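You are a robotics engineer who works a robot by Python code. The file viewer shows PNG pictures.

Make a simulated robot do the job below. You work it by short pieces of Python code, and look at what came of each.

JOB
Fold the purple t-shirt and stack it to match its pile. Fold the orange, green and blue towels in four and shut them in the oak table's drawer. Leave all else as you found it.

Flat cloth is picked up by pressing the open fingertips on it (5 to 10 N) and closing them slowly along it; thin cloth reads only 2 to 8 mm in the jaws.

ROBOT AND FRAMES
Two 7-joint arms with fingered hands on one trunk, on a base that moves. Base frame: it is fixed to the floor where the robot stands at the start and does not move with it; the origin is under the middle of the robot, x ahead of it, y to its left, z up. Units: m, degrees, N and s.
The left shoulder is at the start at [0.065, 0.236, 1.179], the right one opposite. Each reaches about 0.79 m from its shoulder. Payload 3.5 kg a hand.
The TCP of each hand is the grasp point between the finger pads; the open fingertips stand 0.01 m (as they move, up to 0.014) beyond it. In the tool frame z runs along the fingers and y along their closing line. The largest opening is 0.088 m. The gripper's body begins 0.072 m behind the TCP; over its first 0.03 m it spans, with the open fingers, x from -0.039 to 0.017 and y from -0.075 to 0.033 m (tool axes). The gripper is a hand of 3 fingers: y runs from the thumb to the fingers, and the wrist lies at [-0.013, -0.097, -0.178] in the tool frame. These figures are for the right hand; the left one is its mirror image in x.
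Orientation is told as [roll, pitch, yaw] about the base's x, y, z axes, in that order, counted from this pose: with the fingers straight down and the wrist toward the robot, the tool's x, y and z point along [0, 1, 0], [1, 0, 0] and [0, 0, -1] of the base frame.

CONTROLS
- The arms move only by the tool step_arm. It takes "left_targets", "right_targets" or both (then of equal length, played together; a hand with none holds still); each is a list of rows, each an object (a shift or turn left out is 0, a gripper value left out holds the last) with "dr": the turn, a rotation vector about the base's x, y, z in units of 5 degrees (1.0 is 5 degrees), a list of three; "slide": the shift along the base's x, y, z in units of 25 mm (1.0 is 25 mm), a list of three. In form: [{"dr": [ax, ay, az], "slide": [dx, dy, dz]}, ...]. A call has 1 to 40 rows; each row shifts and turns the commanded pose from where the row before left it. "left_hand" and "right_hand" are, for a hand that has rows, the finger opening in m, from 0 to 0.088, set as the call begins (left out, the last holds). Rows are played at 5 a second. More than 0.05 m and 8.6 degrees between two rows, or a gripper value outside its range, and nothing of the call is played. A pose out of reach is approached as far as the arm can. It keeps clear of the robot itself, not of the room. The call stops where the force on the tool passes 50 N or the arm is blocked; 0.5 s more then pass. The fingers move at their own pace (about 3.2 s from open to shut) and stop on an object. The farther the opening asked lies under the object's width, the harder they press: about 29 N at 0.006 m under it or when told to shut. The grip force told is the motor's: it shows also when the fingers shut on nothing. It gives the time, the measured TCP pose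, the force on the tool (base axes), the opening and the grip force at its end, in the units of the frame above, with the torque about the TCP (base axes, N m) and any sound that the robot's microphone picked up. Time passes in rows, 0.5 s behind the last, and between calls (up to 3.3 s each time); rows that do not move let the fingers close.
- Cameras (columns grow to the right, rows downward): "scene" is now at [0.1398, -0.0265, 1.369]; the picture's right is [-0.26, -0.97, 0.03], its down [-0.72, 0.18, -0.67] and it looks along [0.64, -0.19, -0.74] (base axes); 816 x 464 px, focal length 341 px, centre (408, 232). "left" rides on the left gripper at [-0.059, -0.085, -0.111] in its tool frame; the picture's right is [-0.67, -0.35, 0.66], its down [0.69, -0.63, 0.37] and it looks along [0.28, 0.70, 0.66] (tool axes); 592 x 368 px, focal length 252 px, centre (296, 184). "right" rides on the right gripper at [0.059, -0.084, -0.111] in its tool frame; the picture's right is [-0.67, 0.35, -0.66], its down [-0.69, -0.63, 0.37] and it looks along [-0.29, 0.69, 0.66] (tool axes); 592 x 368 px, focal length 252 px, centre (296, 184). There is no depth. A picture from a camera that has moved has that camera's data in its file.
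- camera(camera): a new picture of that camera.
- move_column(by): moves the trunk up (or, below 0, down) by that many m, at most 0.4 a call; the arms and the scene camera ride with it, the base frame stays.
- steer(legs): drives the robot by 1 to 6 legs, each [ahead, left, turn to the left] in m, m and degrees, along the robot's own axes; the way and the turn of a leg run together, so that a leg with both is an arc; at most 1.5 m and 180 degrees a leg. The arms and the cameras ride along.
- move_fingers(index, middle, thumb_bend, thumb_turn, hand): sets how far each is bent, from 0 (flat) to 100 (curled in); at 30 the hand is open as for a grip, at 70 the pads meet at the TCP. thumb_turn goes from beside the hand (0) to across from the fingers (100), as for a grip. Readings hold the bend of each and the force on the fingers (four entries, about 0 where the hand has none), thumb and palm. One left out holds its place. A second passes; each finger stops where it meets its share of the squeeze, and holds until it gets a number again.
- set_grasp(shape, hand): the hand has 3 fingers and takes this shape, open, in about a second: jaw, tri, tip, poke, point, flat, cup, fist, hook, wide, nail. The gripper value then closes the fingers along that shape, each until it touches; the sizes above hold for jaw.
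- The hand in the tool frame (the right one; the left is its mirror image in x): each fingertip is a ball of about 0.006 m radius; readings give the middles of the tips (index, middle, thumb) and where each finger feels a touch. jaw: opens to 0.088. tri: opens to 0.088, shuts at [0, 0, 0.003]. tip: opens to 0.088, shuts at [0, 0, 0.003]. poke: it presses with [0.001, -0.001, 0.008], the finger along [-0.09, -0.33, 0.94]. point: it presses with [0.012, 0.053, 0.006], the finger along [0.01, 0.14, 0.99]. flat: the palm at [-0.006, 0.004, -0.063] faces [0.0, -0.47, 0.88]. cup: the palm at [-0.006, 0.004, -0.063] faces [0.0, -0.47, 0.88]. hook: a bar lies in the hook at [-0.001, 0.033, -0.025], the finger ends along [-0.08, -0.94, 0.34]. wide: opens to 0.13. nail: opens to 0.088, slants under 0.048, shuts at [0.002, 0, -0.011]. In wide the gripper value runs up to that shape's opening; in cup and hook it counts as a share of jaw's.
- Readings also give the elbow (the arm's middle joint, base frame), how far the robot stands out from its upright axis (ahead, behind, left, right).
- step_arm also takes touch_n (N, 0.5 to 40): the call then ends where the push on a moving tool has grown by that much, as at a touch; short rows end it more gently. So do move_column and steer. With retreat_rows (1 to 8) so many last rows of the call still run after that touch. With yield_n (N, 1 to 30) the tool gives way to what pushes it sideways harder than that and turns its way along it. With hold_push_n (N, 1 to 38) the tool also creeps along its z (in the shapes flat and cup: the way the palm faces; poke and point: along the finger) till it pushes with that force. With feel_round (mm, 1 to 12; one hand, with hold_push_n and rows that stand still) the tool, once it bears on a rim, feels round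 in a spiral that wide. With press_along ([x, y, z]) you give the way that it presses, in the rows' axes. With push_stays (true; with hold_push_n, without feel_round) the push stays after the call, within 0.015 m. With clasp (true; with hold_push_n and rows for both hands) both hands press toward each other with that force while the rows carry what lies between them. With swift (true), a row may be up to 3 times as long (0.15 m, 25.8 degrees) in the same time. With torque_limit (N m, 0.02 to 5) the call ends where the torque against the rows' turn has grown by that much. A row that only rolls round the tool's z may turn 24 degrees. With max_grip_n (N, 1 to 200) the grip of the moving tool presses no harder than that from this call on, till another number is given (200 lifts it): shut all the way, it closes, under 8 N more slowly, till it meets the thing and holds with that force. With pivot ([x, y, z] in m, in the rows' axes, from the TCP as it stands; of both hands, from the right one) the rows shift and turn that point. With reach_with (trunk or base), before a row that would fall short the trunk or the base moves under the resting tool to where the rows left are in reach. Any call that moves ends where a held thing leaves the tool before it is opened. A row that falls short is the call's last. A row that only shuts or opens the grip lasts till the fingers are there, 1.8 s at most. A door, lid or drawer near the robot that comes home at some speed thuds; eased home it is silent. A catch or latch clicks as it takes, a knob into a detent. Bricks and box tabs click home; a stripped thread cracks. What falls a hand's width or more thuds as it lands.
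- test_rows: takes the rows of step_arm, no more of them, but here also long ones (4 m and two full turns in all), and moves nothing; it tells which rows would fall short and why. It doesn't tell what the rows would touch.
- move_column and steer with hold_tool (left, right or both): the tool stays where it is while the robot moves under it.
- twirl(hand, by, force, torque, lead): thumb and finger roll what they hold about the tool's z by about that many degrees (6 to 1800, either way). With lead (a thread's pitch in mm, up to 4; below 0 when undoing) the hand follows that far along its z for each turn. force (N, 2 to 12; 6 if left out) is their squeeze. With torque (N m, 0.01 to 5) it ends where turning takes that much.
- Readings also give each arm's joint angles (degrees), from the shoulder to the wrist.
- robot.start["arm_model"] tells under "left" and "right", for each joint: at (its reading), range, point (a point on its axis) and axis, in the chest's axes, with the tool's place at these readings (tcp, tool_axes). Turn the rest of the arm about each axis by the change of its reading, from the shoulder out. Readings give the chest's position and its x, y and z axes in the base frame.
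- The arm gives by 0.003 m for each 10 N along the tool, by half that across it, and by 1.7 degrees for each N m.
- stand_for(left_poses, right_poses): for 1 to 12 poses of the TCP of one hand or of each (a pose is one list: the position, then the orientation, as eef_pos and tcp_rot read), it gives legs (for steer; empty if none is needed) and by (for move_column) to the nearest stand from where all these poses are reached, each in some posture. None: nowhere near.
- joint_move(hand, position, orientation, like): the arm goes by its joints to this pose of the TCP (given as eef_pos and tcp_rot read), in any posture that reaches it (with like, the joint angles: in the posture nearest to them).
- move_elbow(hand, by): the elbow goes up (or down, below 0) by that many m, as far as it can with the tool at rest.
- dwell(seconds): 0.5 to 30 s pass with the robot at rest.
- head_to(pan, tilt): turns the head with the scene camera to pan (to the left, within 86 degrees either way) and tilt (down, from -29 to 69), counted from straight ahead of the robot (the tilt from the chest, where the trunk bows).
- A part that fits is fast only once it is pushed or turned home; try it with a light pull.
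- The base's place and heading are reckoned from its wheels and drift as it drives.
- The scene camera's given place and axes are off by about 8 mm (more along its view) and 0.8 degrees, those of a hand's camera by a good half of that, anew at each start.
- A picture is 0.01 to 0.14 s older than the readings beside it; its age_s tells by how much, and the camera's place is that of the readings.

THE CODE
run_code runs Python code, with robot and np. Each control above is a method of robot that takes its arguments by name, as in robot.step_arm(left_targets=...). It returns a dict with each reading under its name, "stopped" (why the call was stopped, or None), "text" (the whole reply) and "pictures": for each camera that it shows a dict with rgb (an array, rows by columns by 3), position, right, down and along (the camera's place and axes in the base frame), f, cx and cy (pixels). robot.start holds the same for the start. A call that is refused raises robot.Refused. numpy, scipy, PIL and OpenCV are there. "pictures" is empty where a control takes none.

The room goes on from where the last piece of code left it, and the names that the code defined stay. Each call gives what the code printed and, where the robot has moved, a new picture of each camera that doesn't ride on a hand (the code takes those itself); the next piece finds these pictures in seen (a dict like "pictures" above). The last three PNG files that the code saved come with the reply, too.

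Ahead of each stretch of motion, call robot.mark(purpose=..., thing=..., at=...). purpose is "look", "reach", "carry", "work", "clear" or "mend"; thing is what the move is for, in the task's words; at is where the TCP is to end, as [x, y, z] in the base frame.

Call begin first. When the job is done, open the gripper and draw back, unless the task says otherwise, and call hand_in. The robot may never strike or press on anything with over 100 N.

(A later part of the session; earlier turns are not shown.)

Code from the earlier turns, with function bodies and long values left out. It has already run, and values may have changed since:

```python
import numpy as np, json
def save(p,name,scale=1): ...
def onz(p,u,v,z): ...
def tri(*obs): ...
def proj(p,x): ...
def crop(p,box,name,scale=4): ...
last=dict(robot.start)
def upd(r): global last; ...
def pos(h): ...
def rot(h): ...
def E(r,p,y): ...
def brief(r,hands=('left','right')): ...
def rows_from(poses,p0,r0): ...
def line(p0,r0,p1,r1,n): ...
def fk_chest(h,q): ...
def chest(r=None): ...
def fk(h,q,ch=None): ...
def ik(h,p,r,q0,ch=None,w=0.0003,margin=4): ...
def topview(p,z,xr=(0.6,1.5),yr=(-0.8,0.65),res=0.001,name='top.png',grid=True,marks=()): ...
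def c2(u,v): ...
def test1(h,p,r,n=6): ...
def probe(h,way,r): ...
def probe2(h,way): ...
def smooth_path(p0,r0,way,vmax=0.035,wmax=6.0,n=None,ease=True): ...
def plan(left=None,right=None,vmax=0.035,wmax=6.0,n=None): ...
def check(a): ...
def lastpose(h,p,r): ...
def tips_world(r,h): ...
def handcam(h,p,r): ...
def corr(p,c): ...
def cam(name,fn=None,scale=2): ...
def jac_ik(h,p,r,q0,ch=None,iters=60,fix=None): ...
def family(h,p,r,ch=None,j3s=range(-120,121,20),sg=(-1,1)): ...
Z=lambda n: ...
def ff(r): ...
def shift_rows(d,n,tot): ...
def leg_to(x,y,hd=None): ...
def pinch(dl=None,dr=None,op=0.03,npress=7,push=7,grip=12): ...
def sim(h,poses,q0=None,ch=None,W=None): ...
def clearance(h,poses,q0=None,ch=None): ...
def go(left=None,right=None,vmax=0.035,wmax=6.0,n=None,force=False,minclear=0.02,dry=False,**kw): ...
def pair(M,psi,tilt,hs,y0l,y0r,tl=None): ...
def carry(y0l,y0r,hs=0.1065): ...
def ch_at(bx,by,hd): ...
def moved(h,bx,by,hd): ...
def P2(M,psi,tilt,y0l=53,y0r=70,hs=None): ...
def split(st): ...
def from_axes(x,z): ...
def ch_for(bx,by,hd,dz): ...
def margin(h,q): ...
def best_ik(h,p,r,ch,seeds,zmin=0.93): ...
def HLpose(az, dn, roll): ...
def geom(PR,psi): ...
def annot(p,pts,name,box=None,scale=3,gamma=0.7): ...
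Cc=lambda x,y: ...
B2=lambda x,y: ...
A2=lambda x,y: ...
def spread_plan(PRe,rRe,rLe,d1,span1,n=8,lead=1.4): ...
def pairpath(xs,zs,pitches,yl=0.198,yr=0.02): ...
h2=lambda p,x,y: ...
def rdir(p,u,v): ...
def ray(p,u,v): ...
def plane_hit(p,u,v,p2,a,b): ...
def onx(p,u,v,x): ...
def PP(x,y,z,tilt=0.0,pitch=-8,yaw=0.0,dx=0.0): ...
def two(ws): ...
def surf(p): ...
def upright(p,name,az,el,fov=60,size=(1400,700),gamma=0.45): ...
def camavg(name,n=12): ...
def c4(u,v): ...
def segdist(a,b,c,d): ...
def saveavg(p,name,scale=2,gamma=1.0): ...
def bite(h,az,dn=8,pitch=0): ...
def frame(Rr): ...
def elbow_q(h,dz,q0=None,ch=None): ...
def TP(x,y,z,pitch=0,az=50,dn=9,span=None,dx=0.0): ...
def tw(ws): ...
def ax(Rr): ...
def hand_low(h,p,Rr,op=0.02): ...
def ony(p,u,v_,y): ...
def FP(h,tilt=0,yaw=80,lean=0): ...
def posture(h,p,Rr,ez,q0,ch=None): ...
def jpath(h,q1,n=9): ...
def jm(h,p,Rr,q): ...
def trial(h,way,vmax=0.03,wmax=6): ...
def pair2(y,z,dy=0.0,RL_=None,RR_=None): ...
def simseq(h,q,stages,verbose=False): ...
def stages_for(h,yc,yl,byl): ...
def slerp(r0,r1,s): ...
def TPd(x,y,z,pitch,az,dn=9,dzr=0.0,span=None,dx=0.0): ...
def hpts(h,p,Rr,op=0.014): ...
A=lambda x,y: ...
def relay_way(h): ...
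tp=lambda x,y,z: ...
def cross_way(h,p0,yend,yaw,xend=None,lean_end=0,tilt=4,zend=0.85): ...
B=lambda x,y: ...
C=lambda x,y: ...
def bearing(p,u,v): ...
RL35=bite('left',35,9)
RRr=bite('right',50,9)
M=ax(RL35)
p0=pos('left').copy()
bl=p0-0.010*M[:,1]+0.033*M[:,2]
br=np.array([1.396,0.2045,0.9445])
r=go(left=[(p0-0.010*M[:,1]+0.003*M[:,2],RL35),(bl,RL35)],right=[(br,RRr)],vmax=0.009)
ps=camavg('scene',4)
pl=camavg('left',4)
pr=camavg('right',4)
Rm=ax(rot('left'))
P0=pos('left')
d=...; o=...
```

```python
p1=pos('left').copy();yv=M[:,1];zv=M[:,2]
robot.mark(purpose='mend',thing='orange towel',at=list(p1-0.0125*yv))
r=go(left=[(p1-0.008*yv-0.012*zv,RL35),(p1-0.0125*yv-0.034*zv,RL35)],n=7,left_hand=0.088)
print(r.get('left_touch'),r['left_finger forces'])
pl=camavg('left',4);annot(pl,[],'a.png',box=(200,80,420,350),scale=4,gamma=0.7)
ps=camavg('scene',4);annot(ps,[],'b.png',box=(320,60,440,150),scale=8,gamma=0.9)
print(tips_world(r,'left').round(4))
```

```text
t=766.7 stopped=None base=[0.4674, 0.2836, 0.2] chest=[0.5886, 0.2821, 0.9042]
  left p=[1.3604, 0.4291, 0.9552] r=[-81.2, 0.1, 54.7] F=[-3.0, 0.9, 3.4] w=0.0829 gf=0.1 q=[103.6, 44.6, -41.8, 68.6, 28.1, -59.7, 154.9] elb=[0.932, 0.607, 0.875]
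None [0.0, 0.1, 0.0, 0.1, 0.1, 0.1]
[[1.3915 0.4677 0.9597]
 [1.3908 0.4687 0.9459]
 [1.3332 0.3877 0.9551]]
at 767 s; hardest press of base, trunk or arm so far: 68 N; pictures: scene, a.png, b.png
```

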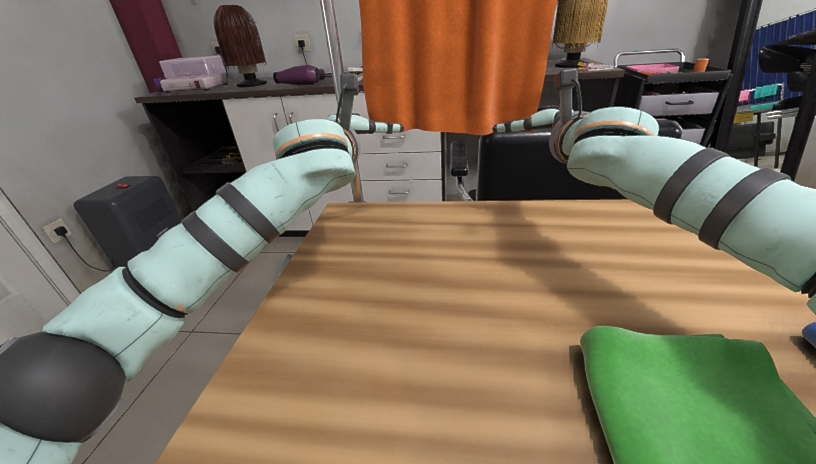

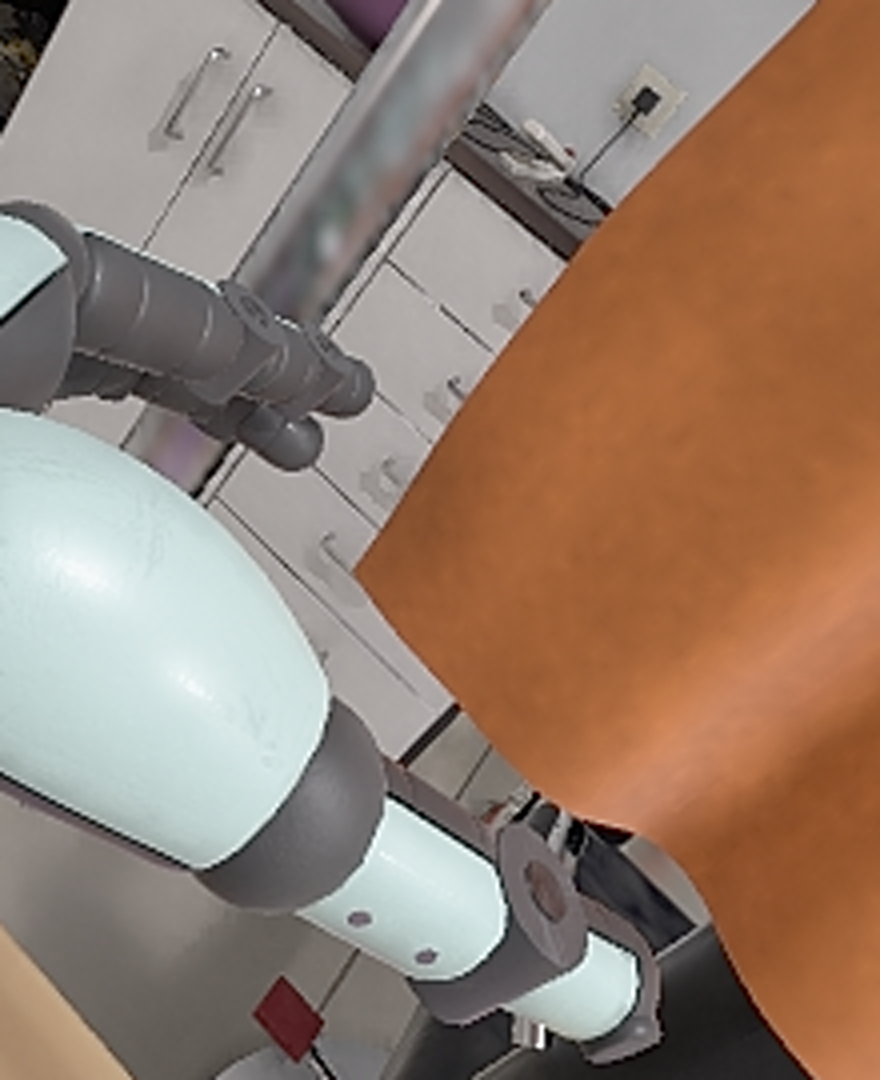

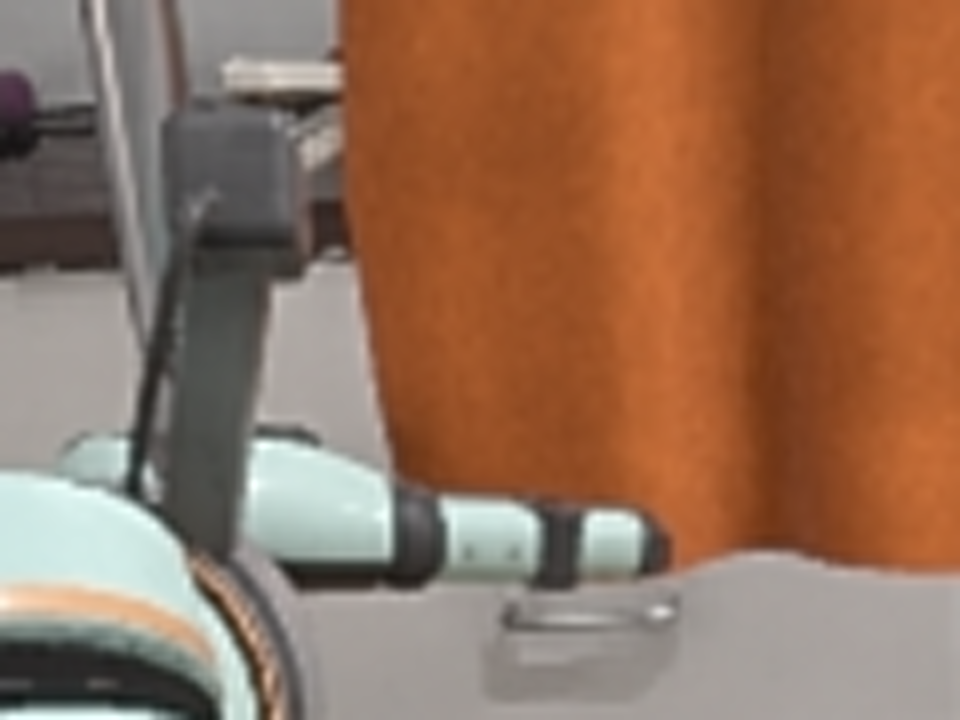

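```python
A=lambda x,y:(pl,200+x/4,80+y/4)
print('corner',tri(A(355,572),(ps,372.5,132)),[onx(*A(355,572),x).round(4) for x in (1.385,1.395,1.405)])
for b in [(430,445),(500,350)]: print([onx(*A(*b),x).round(4) for x in (1.385,1.395,1.405)])
B=lambda x,y:(ps,320+x/8,60+y/8)
print([onx(*B(392,470),x).round(4) for x in (1.385,1.395,1.405)])
print('post edges',[onx(*A(*b),1.405).round(4) for b in [(240,262),(345,305)]])
```

```text
corner (array([1.3916, 0.4452, 0.9351]), [0.0006, 0.0006]) [array([1.385 , 0.4448, 0.9387]), array([1.395 , 0.4463, 0.9328]), array([1.405 , 0.4478, 0.9269])]
[array([1.385 , 0.4487, 0.966 ]), array([1.395 , 0.4505, 0.9619]), array([1.405 , 0.4523, 0.9577])]
[array([1.385 , 0.4496, 0.9861]), array([1.395 , 0.4515, 0.9833]), array([1.405 , 0.4533, 0.9804])]
[array([1.385 , 0.4461, 0.9592]), array([1.395 , 0.4487, 0.9568]), array([1.405 , 0.4514, 0.9545])]
post edges [array([1.405 , 0.5051, 0.9586]), array([1.405 , 0.482 , 0.9669])]
at 767 s; hardest press of base, trunk or arm so far: 68 N; pictures: none, as the robot has not moved
```

```python
p2=pos('left')+0.034*zv+0.0012*yv;p2[2]=0.951
robot.mark(purpose='reach',thing='orange towel',at=list(p2))
r=go(left=[(p2,RL35)],vmax=0.009,minclear=0.0)
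print(r.get('left_touch'),r['left_finger forces']);print(tips_world(r,'left').round(4))
pl=camavg('left',4);annot(pl,[],'a.png',box=(200,80,420,350),scale=4,gamma=0.7)
ps=camavg('scene',4);annot(ps,[],'b.png',box=(320,60,440,150),scale=8,gamma=0.9)
```

```text
t=768.3 stopped=None base=[0.4674, 0.2836, 0.2] chest=[0.5888, 0.2819, 0.9042]
  left p=[1.3888, 0.4103, 0.9512] r=[-80.9, -0.1, 54.9] F=[-1.9, 0.4, 3.2] w=0.0829 gf=0.1 q=[108.2, 38.1, -43.5, 55.3, 24.6, -53.0, 152.1] elb=[0.942, 0.568, 0.887]
None [0.0, 0.1, 0.0, 0.0, 0.0, 0.0]
[[1.4198 0.449  0.9559]
 [1.419  0.4501 0.9421]
 [1.3617 0.3688 0.9509]]
at 769 s; hardest press of base, trunk or arm so far: 68 N; pictures: scene, a.png, b.png
```

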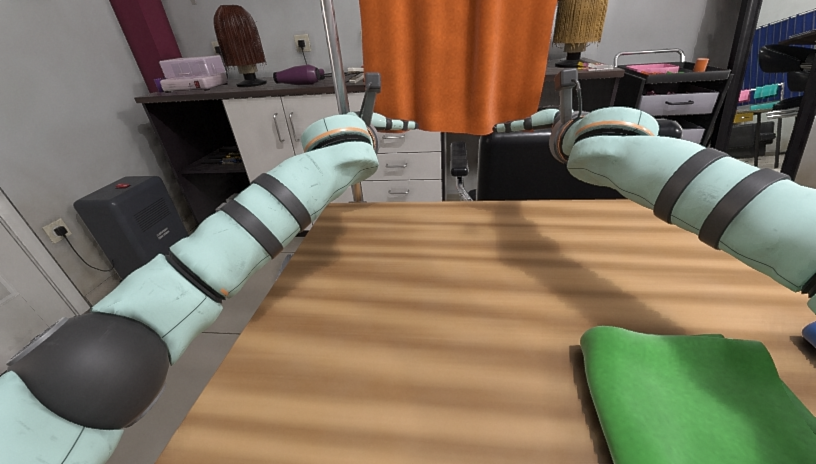

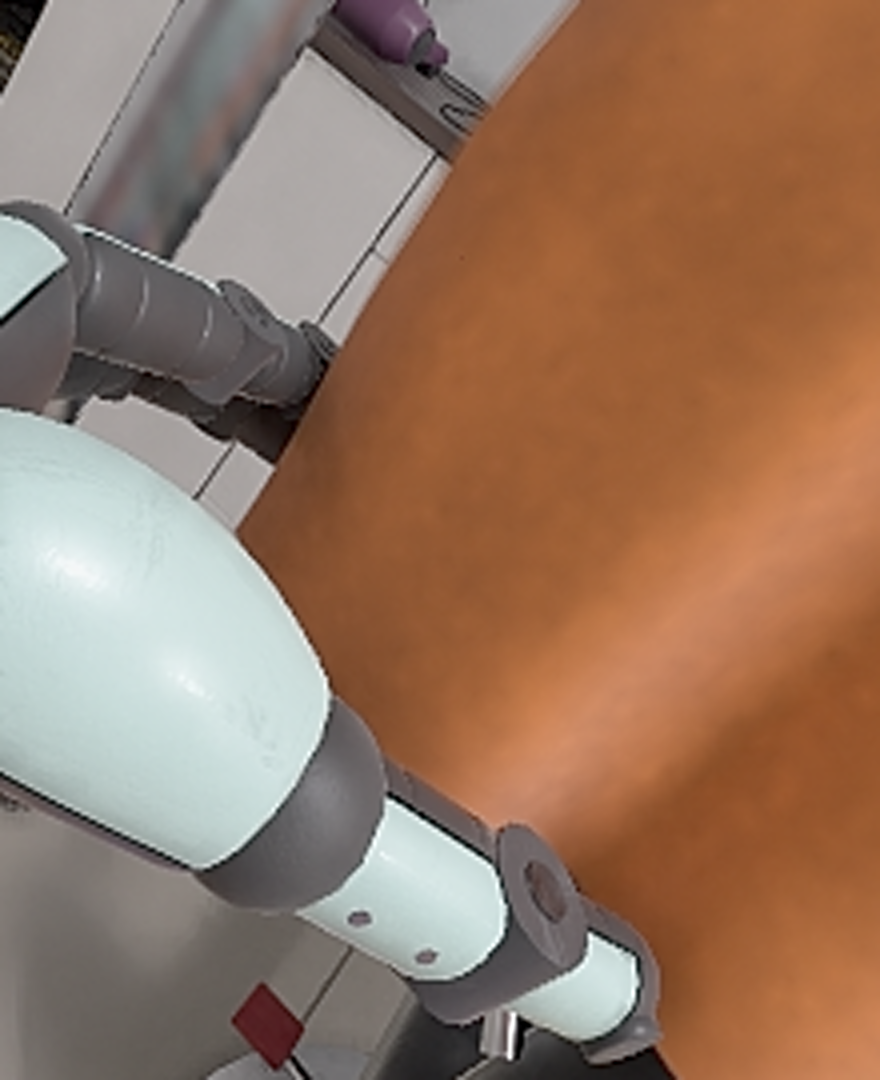

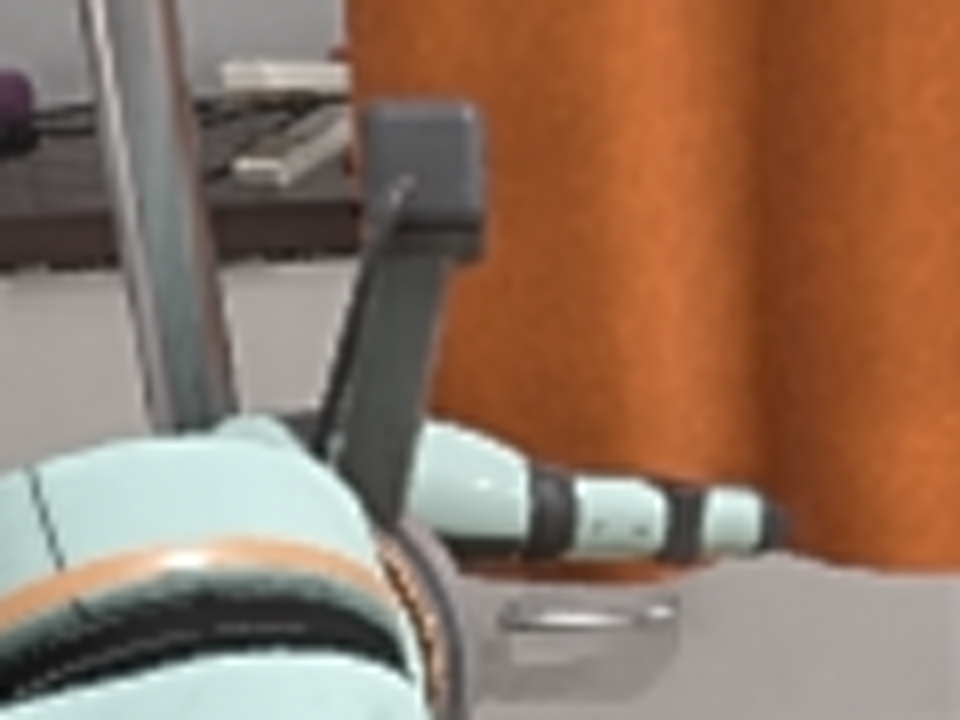

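```python
rowsL=Z(3)+shift_rows(np.array([0.008,0.010,0.0]),11,15)
r=upd(robot.step_arm(left_targets=rowsL,right_targets=Z(18),left_hand=0,right_hand=0,max_grip_n=18));brief(r)
print(r['left_fingertips'],r['right_fingertips'])
ps=camavg('scene',4);pl=camavg('left',4);pr=camavg('right',4);saveavg(pl,'l.png');saveavg(pr,'r.png');annot(ps,[],'a.png',box=(280,40,700,220),scale=3,gamma=0.9)
```

```text
t=776.8 stopped=None base=[0.4674, 0.2836, 0.2] chest=[0.5887, 0.282, 0.9042]
  left p=[1.3966, 0.419, 0.951] r=[-80.9, -0.1, 54.8] F=[-1.8, -3.9, 4.1] w=0.0126 gf=18.0 q=[109.0, 38.0, -43.8, 51.9, 24.9, -49.6, 149.8] elb=[0.943, 0.566, 0.89]
  right p=[1.3968, 0.2088, 0.943] r=[81.3, 0.1, -40.1] F=[2.3, 7.7, -0.3] w=0.0 gf=17.8 q=[117.5, 39.2, -67.3, 45.2, 40.6, -28.2, 145.0] elb=[0.946, 0.01, 0.925]
[[-0.0053, 0.027, 0.0061], [0.0089, -0.0066, 0.0004], [-0.0056, 0.0117, -0.004]] [[0.006, 0.0023, 0.0046], [-0.0086, -0.0012, 0.0033], [0.0017, -0.0089, 0.0027]]
at 777 s; hardest press of base, trunk or arm so far: 68 N; pictures: scene, l.png, r.png, a.png
```

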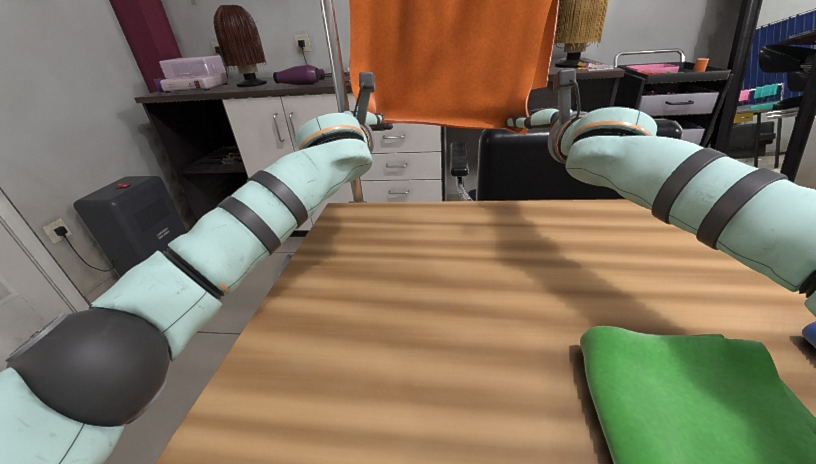

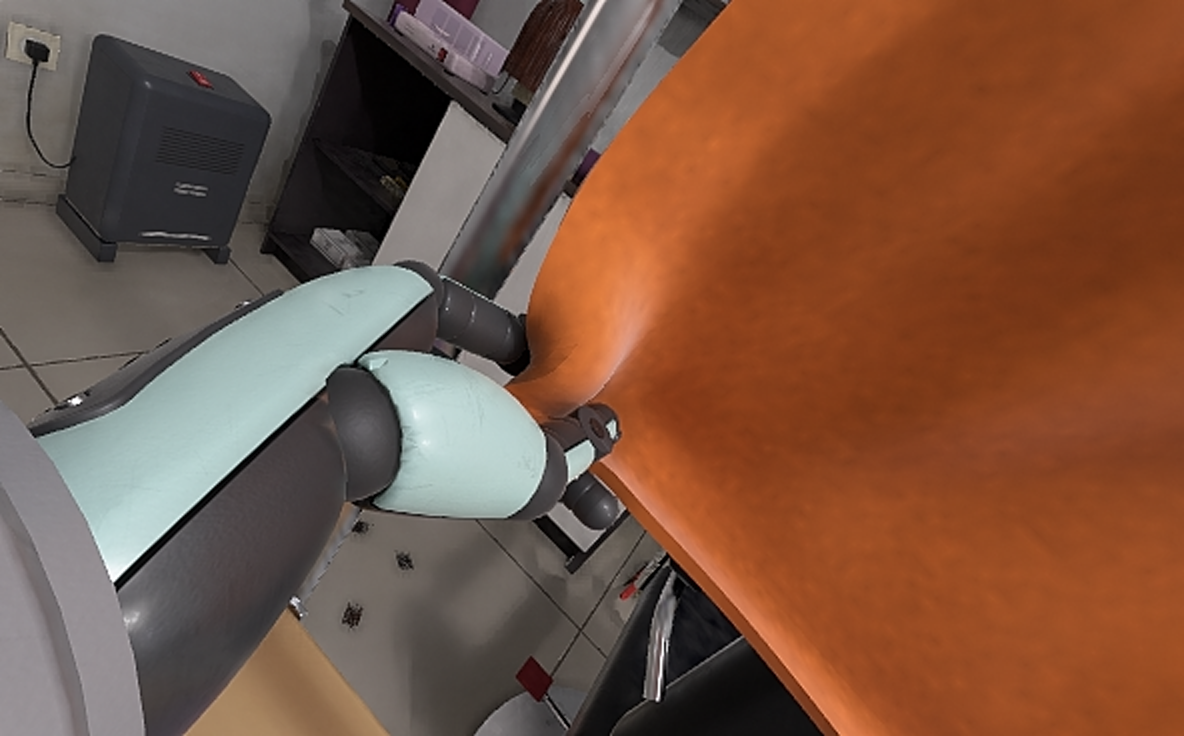

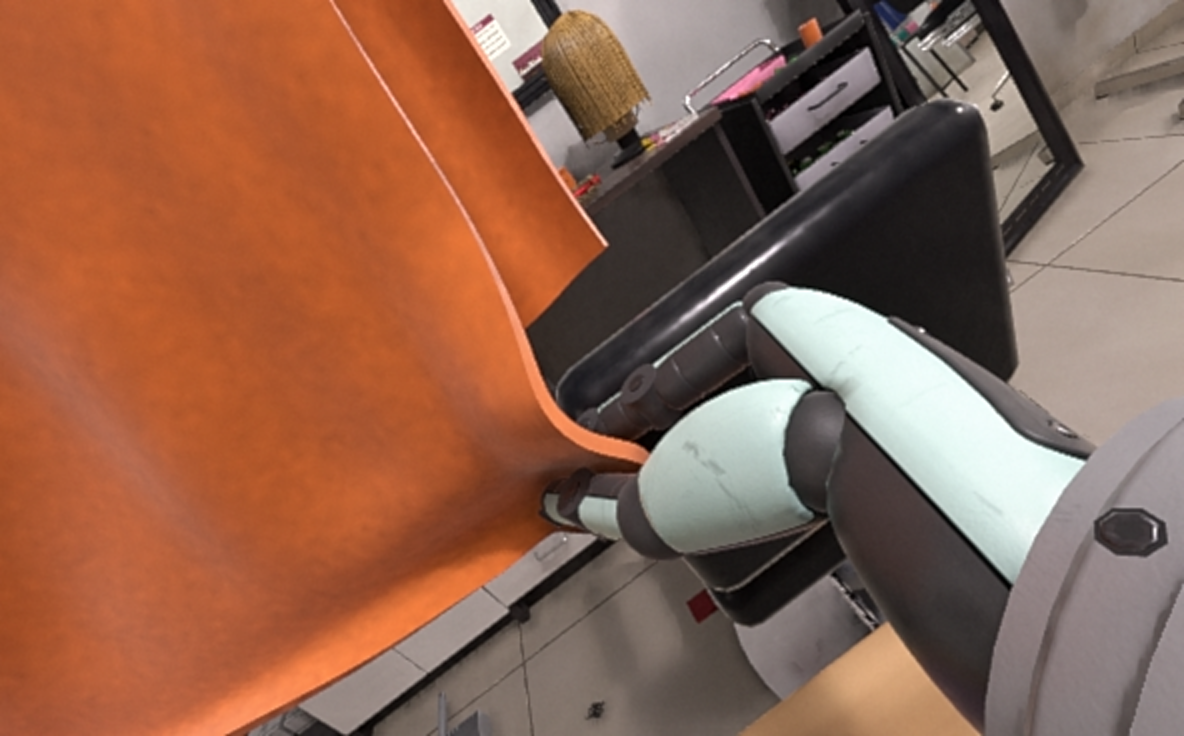

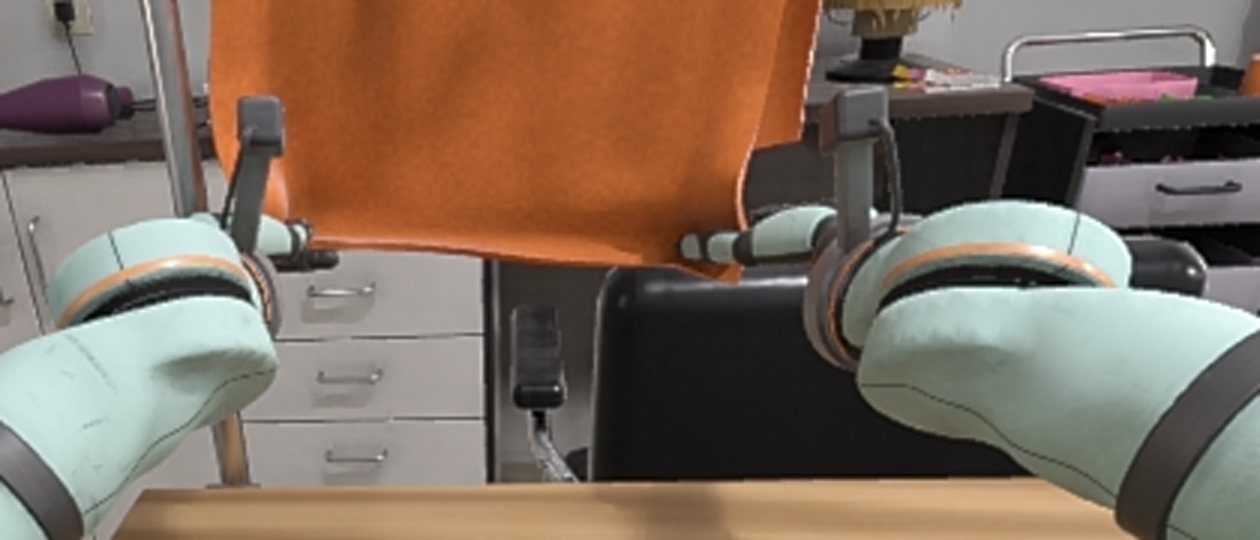

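```python
print(last['left_finger forces'],last.get('left_touch'),last['left_bend'])
def OP(x,y,z,pitch,azl,azr,dn=9,span=0.221,dzr=0.0,dx=0.0,gy=0.02):
    Rl=bite('left',azl,dn,pitch);Rr=bite('right',azr,dn,pitch)
    return dict(left=(np.array([x+dx,y+span/2,z+dzr/2])-ax(Rl)@np.array([-0.005,gy,0]),Rl),right=(np.array([x-dx,y-span/2,z-dzr/2]),Rr))
yc=0.318
w=tw([OP(1.375,yc,0.975,0,40,51,dzr=0.008,dx=0.003),OP(1.29,yc,1.06,0,52,57,dzr=0.004)])
robot.mark(purpose='carry',thing='orange towel',at=[1.04,0.42,1.43])
go(**w,vmax=0.02,dry=True)
r=go(**w,vmax=0.02,minclear=0.005)
print(r['left_fingertips'],r['left_finger forces'])
ps=camavg('scene',4);pl=camavg('left',4);pr=camavg('right',4);saveavg(pl,'l.png');saveavg(pr,'r.png')
```

```text
[0.1, 0.0, 0.0, 0.0, 0.1, 0.0] [None, [0.0095, 0.0543, -0.0321], None] [49.0, 74.0, 76.0, 100.0]
clear left 0.022 (1, np.float64(0.0)) end q [108.  58. -38.  85.  57. -62. 139.] elbow [0.913 0.664 0.918] maxerr 0.0002
clear right 0.062 (0, np.float64(0.0)) end q [124.  59. -64.  78.  59. -45. 145.] elbow [ 0.915 -0.076  0.978] maxerr 0.0003
rows 11 ok True
t=779.5 stopped=None base=[0.4673, 0.2836, 0.2] chest=[0.5875, 0.2821, 0.9056]
  left p=[1.2738, 0.4183, 1.0563] r=[-80.9, 0.1, 38.2] F=[-2.5, -2.7, 3.8] w=0.0126 gf=18.1 q=[107.7, 58.7, -38.3, 85.3, 57.5, -61.4, 139.8] elb=[0.905, 0.666, 0.924]
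  right p=[1.2893, 0.2064, 1.0576] r=[81.0, 0.1, -33.1] F=[3.7, 3.1, -1.4] w=0.0 gf=18.3 q=[123.6, 58.7, -64.3, 78.0, 59.4, -46.0, 145.4] elb=[0.909, -0.078, 0.982]
[[-0.0053, 0.027, 0.0061], [0.0091, -0.0078, 0.0002], [-0.0056, 0.0117, -0.004]] [0.1, 0.0, 0.0, 0.0, 0.0, 0.0]
at 780 s; hardest press of base, trunk or arm so far: 68 N; pictures: scene, l.png, r.png
```

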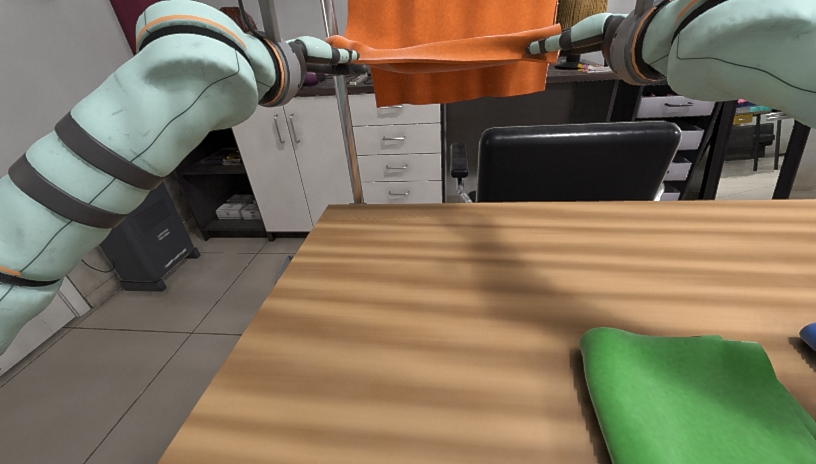

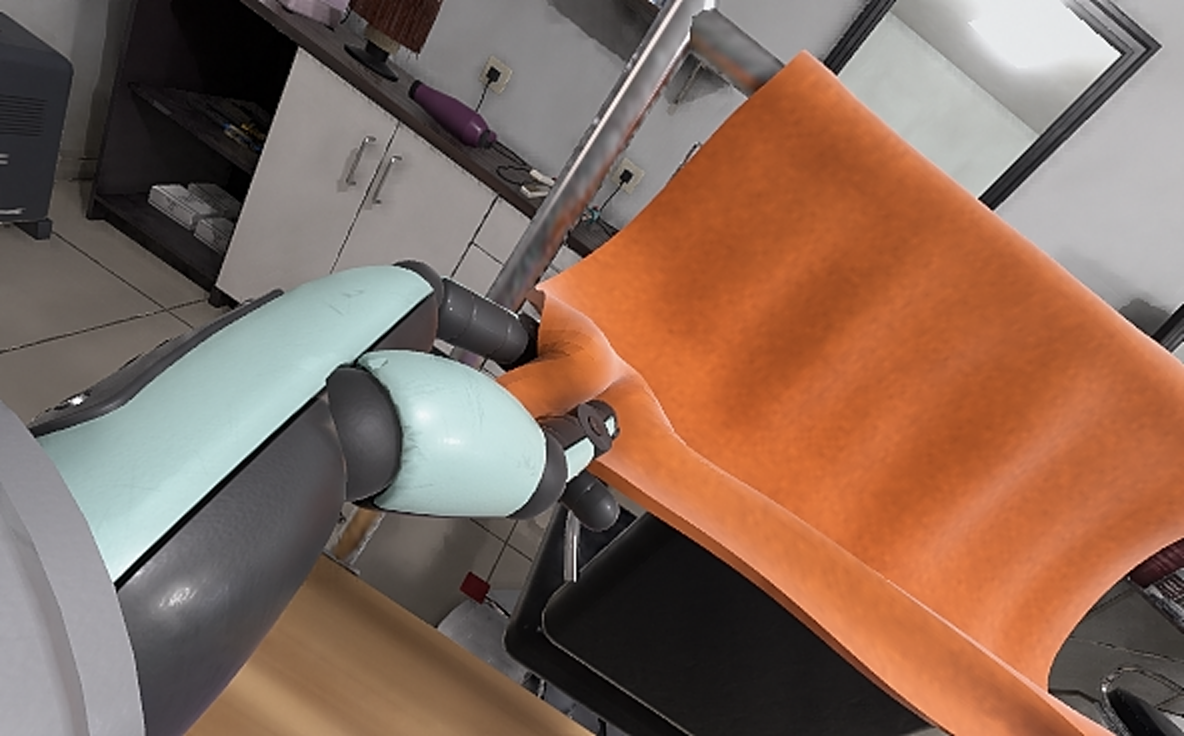

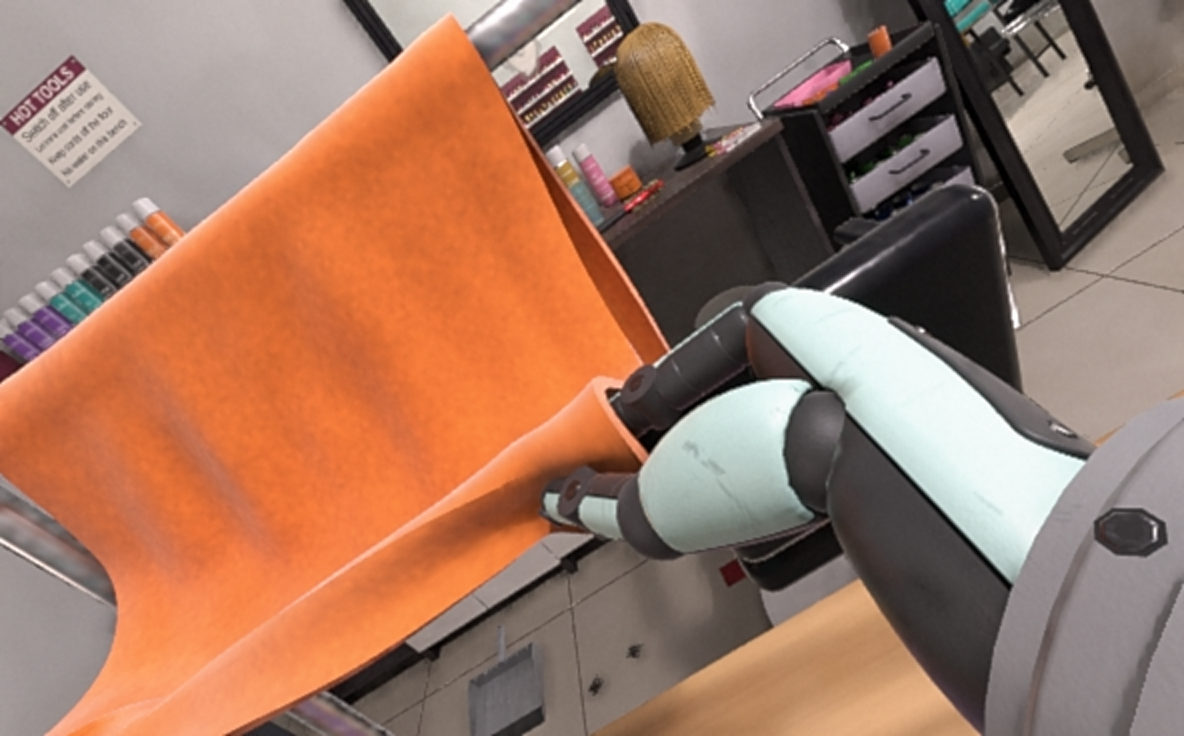

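```python
w=tw([OP(1.205,yc,1.15,0,60,62),OP(1.17,yc,1.28,-8,64,65),OP(1.12,yc,1.40,-15,65,65),OP(1.045,yc,1.43,-15,65,65)])
r=go(**w,vmax=0.025)
ps=camavg('scene',4);pl=camavg('left',4);pr=camavg('right',4);saveavg(pl,'l.png');saveavg(pr,'r.png')
```

```text
t=785.0 stopped=None base=[0.4674, 0.2836, 0.2] chest=[0.5865, 0.2822, 0.905]
  left p=[1.028, 0.4215, 1.4209] r=[-87.6, -13.6, 26.0] F=[-1.1, -1.1, 2.9] w=0.0133 gf=18.1 q=[156.4, 57.3, -31.4, 63.9, 91.3, -88.8, 121.4] elb=[0.836, 0.618, 1.121]
  right p=[1.0437, 0.2075, 1.4304] r=[87.3, -13.9, -25.6] F=[2.4, 5.3, -2.0] w=0.0 gf=18.1 q=[162.2, 51.4, -42.3, 57.2, 88.9, -80.7, 121.7] elb=[0.831, -0.017, 1.142]
at 787 s; hardest press of base, trunk or arm so far: 68 N; pictures: scene, l.png, r.png
```

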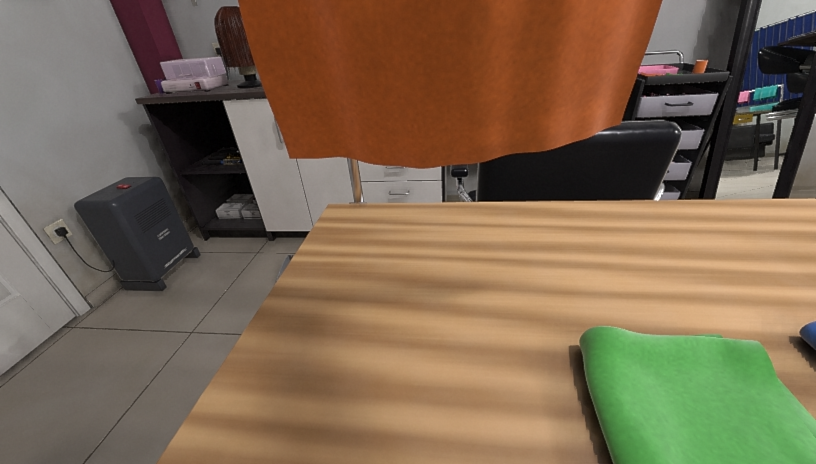

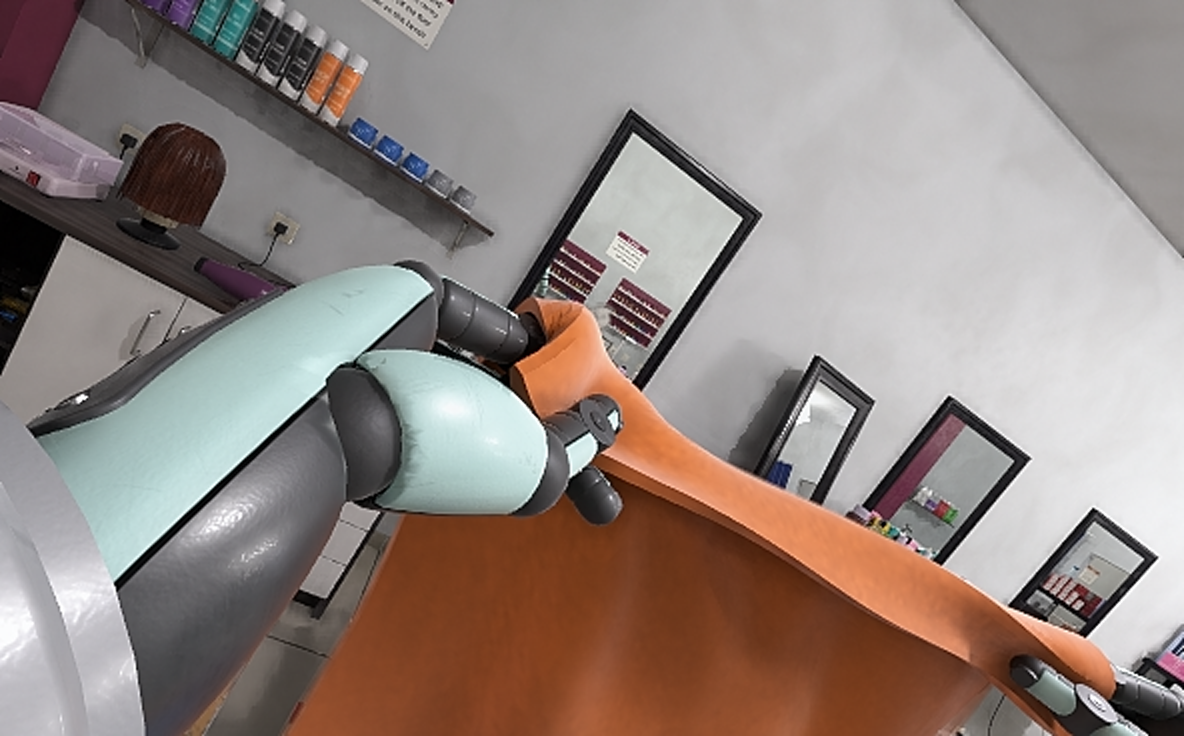

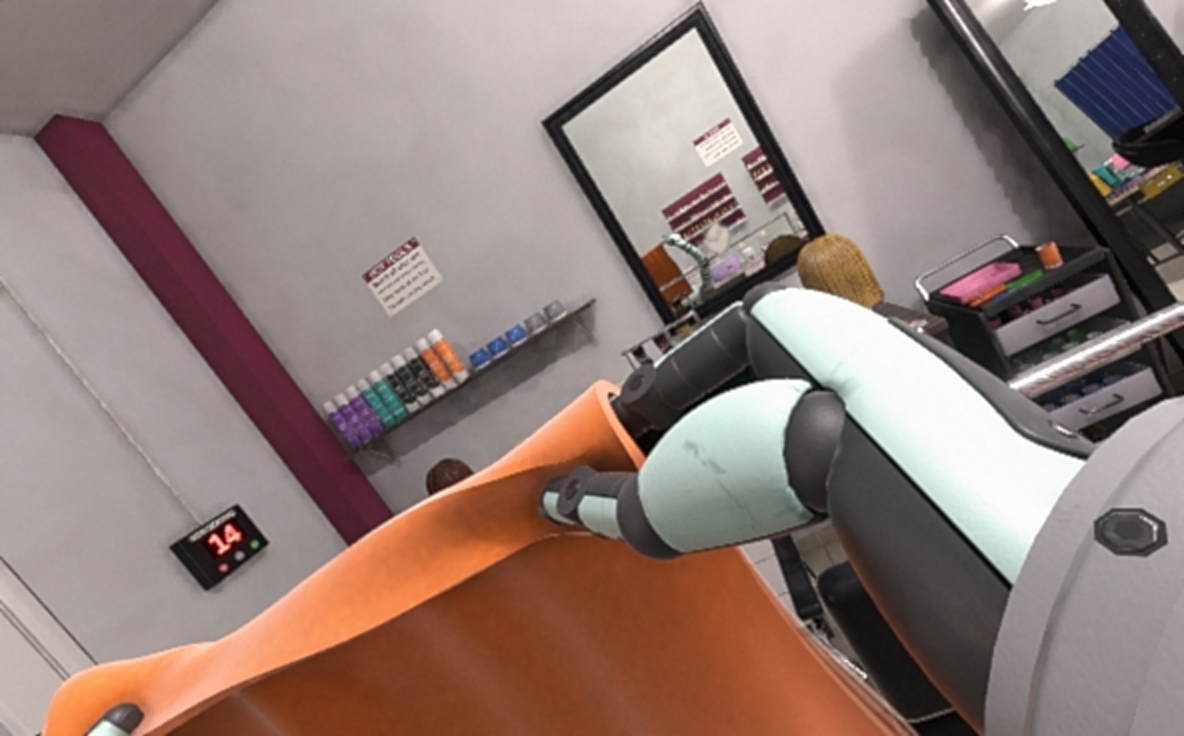

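```python
p=camavg('scene',4); saveavg(p,'s.png')
print(last.keys())
```

```text
dict_keys(['stopped', 'text', 'time_s', 'left_eef_pos', 'left_tcp_rot', 'left_ft_force', 'left_wrist_torque', 'left_grip_width', 'left_finger_force', 'left_shape', 'left_bend', 'left_finger forces', 'left_fingertips', 'left_joint angles', 'left_elbow', 'right_eef_pos', 'right_tcp_rot', 'right_ft_force', 'right_wrist_torque', 'right_grip_width', 'right_finger_force', 'right_shape', 'right_bend', 'right_finger forces', 'right_fingertips', 'right_joint angles', 'right_elbow', 'trunk travel left (down, up)', 'robot x, y, heading', 'stands out', 'chest position', 'chest axes', 'head pan, tilt', 'pictures', 'arm_model', 'left hand out of reach, approached as far as the arm can', "left joints allow a turn about the tool's z of", "right joints allow a turn about the tool's z of", 'left_mean force', 'right_mean force', 'the right forearm leant on something, up to 72 N', 'hardest press of base, trunk or arm so far', 'stops so far', 'stopped in row 16 (right hand)', 'right hand out of reach, approached as far as the arm can', 'left_touch', 'right_touch', 'stopped in row 2 (left hand)'])
at 790 s; hardest press of base, trunk or arm so far: 68 N; pictures: s.png
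```

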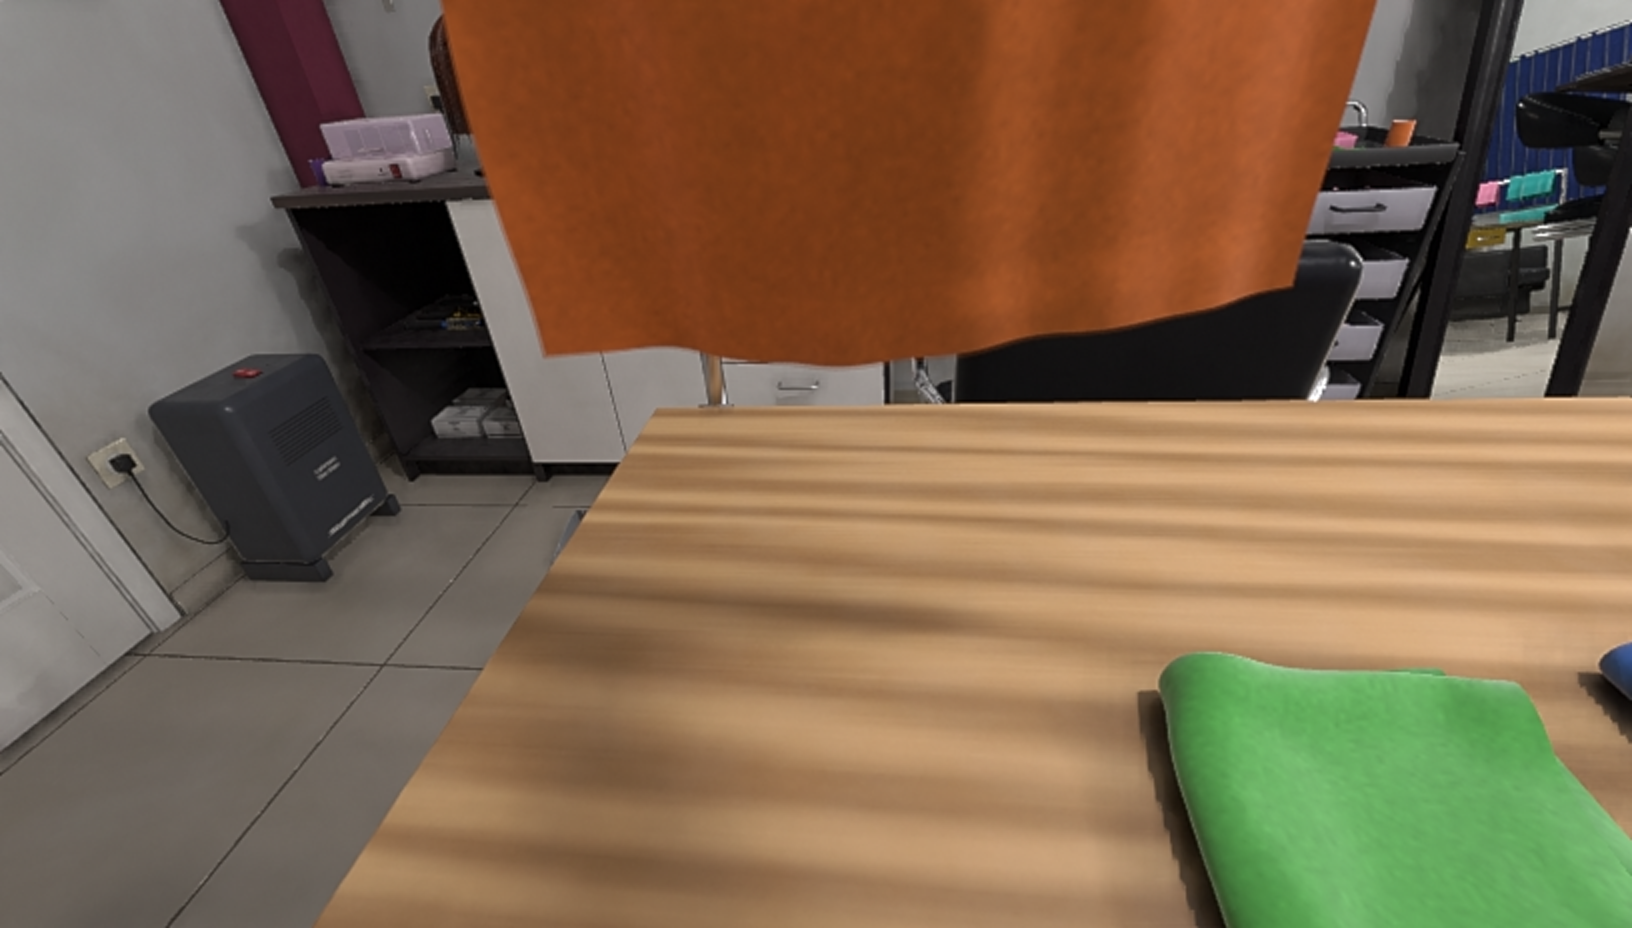

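```python
pl=camavg('left',4); pr=camavg('right',4); ps=camavg('scene',4)
saveavg(pl,'l.png');saveavg(pr,'r.png')
for x in (1.0,1.04,1.08):
    print(x,[onx(ps,u/2,v/2,x).round(3) for u,v in ((545,356),(680,346),(840,365),(1050,335),(1293,287))])
print(ps['position'],ps['along'])
```

```text
1.0 [array([1.   , 0.411, 1.018]), array([1.   , 0.367, 1.02 ]), array([1.   , 0.319, 1.014]), array([1.   , 0.261, 1.022]), array([1.   , 0.204, 1.033])]
1.04 [array([1.04 , 0.435, 1.001]), array([1.04 , 0.382, 1.004]), array([1.04 , 0.324, 0.996]), array([1.04 , 0.254, 1.006]), array([1.04 , 0.184, 1.02 ])]
1.08 [array([1.08 , 0.46 , 0.984]), array([1.08 , 0.397, 0.988]), array([1.08 , 0.329, 0.979]), array([1.08 , 0.246, 0.99 ]), array([1.08 , 0.163, 1.007])]
[0.81694366 0.29673929 1.09340436] [ 0.83989794  0.14723782 -0.52239111]
at 791 s; hardest press of base, trunk or arm so far: 68 N; pictures: l.png, r.png
```

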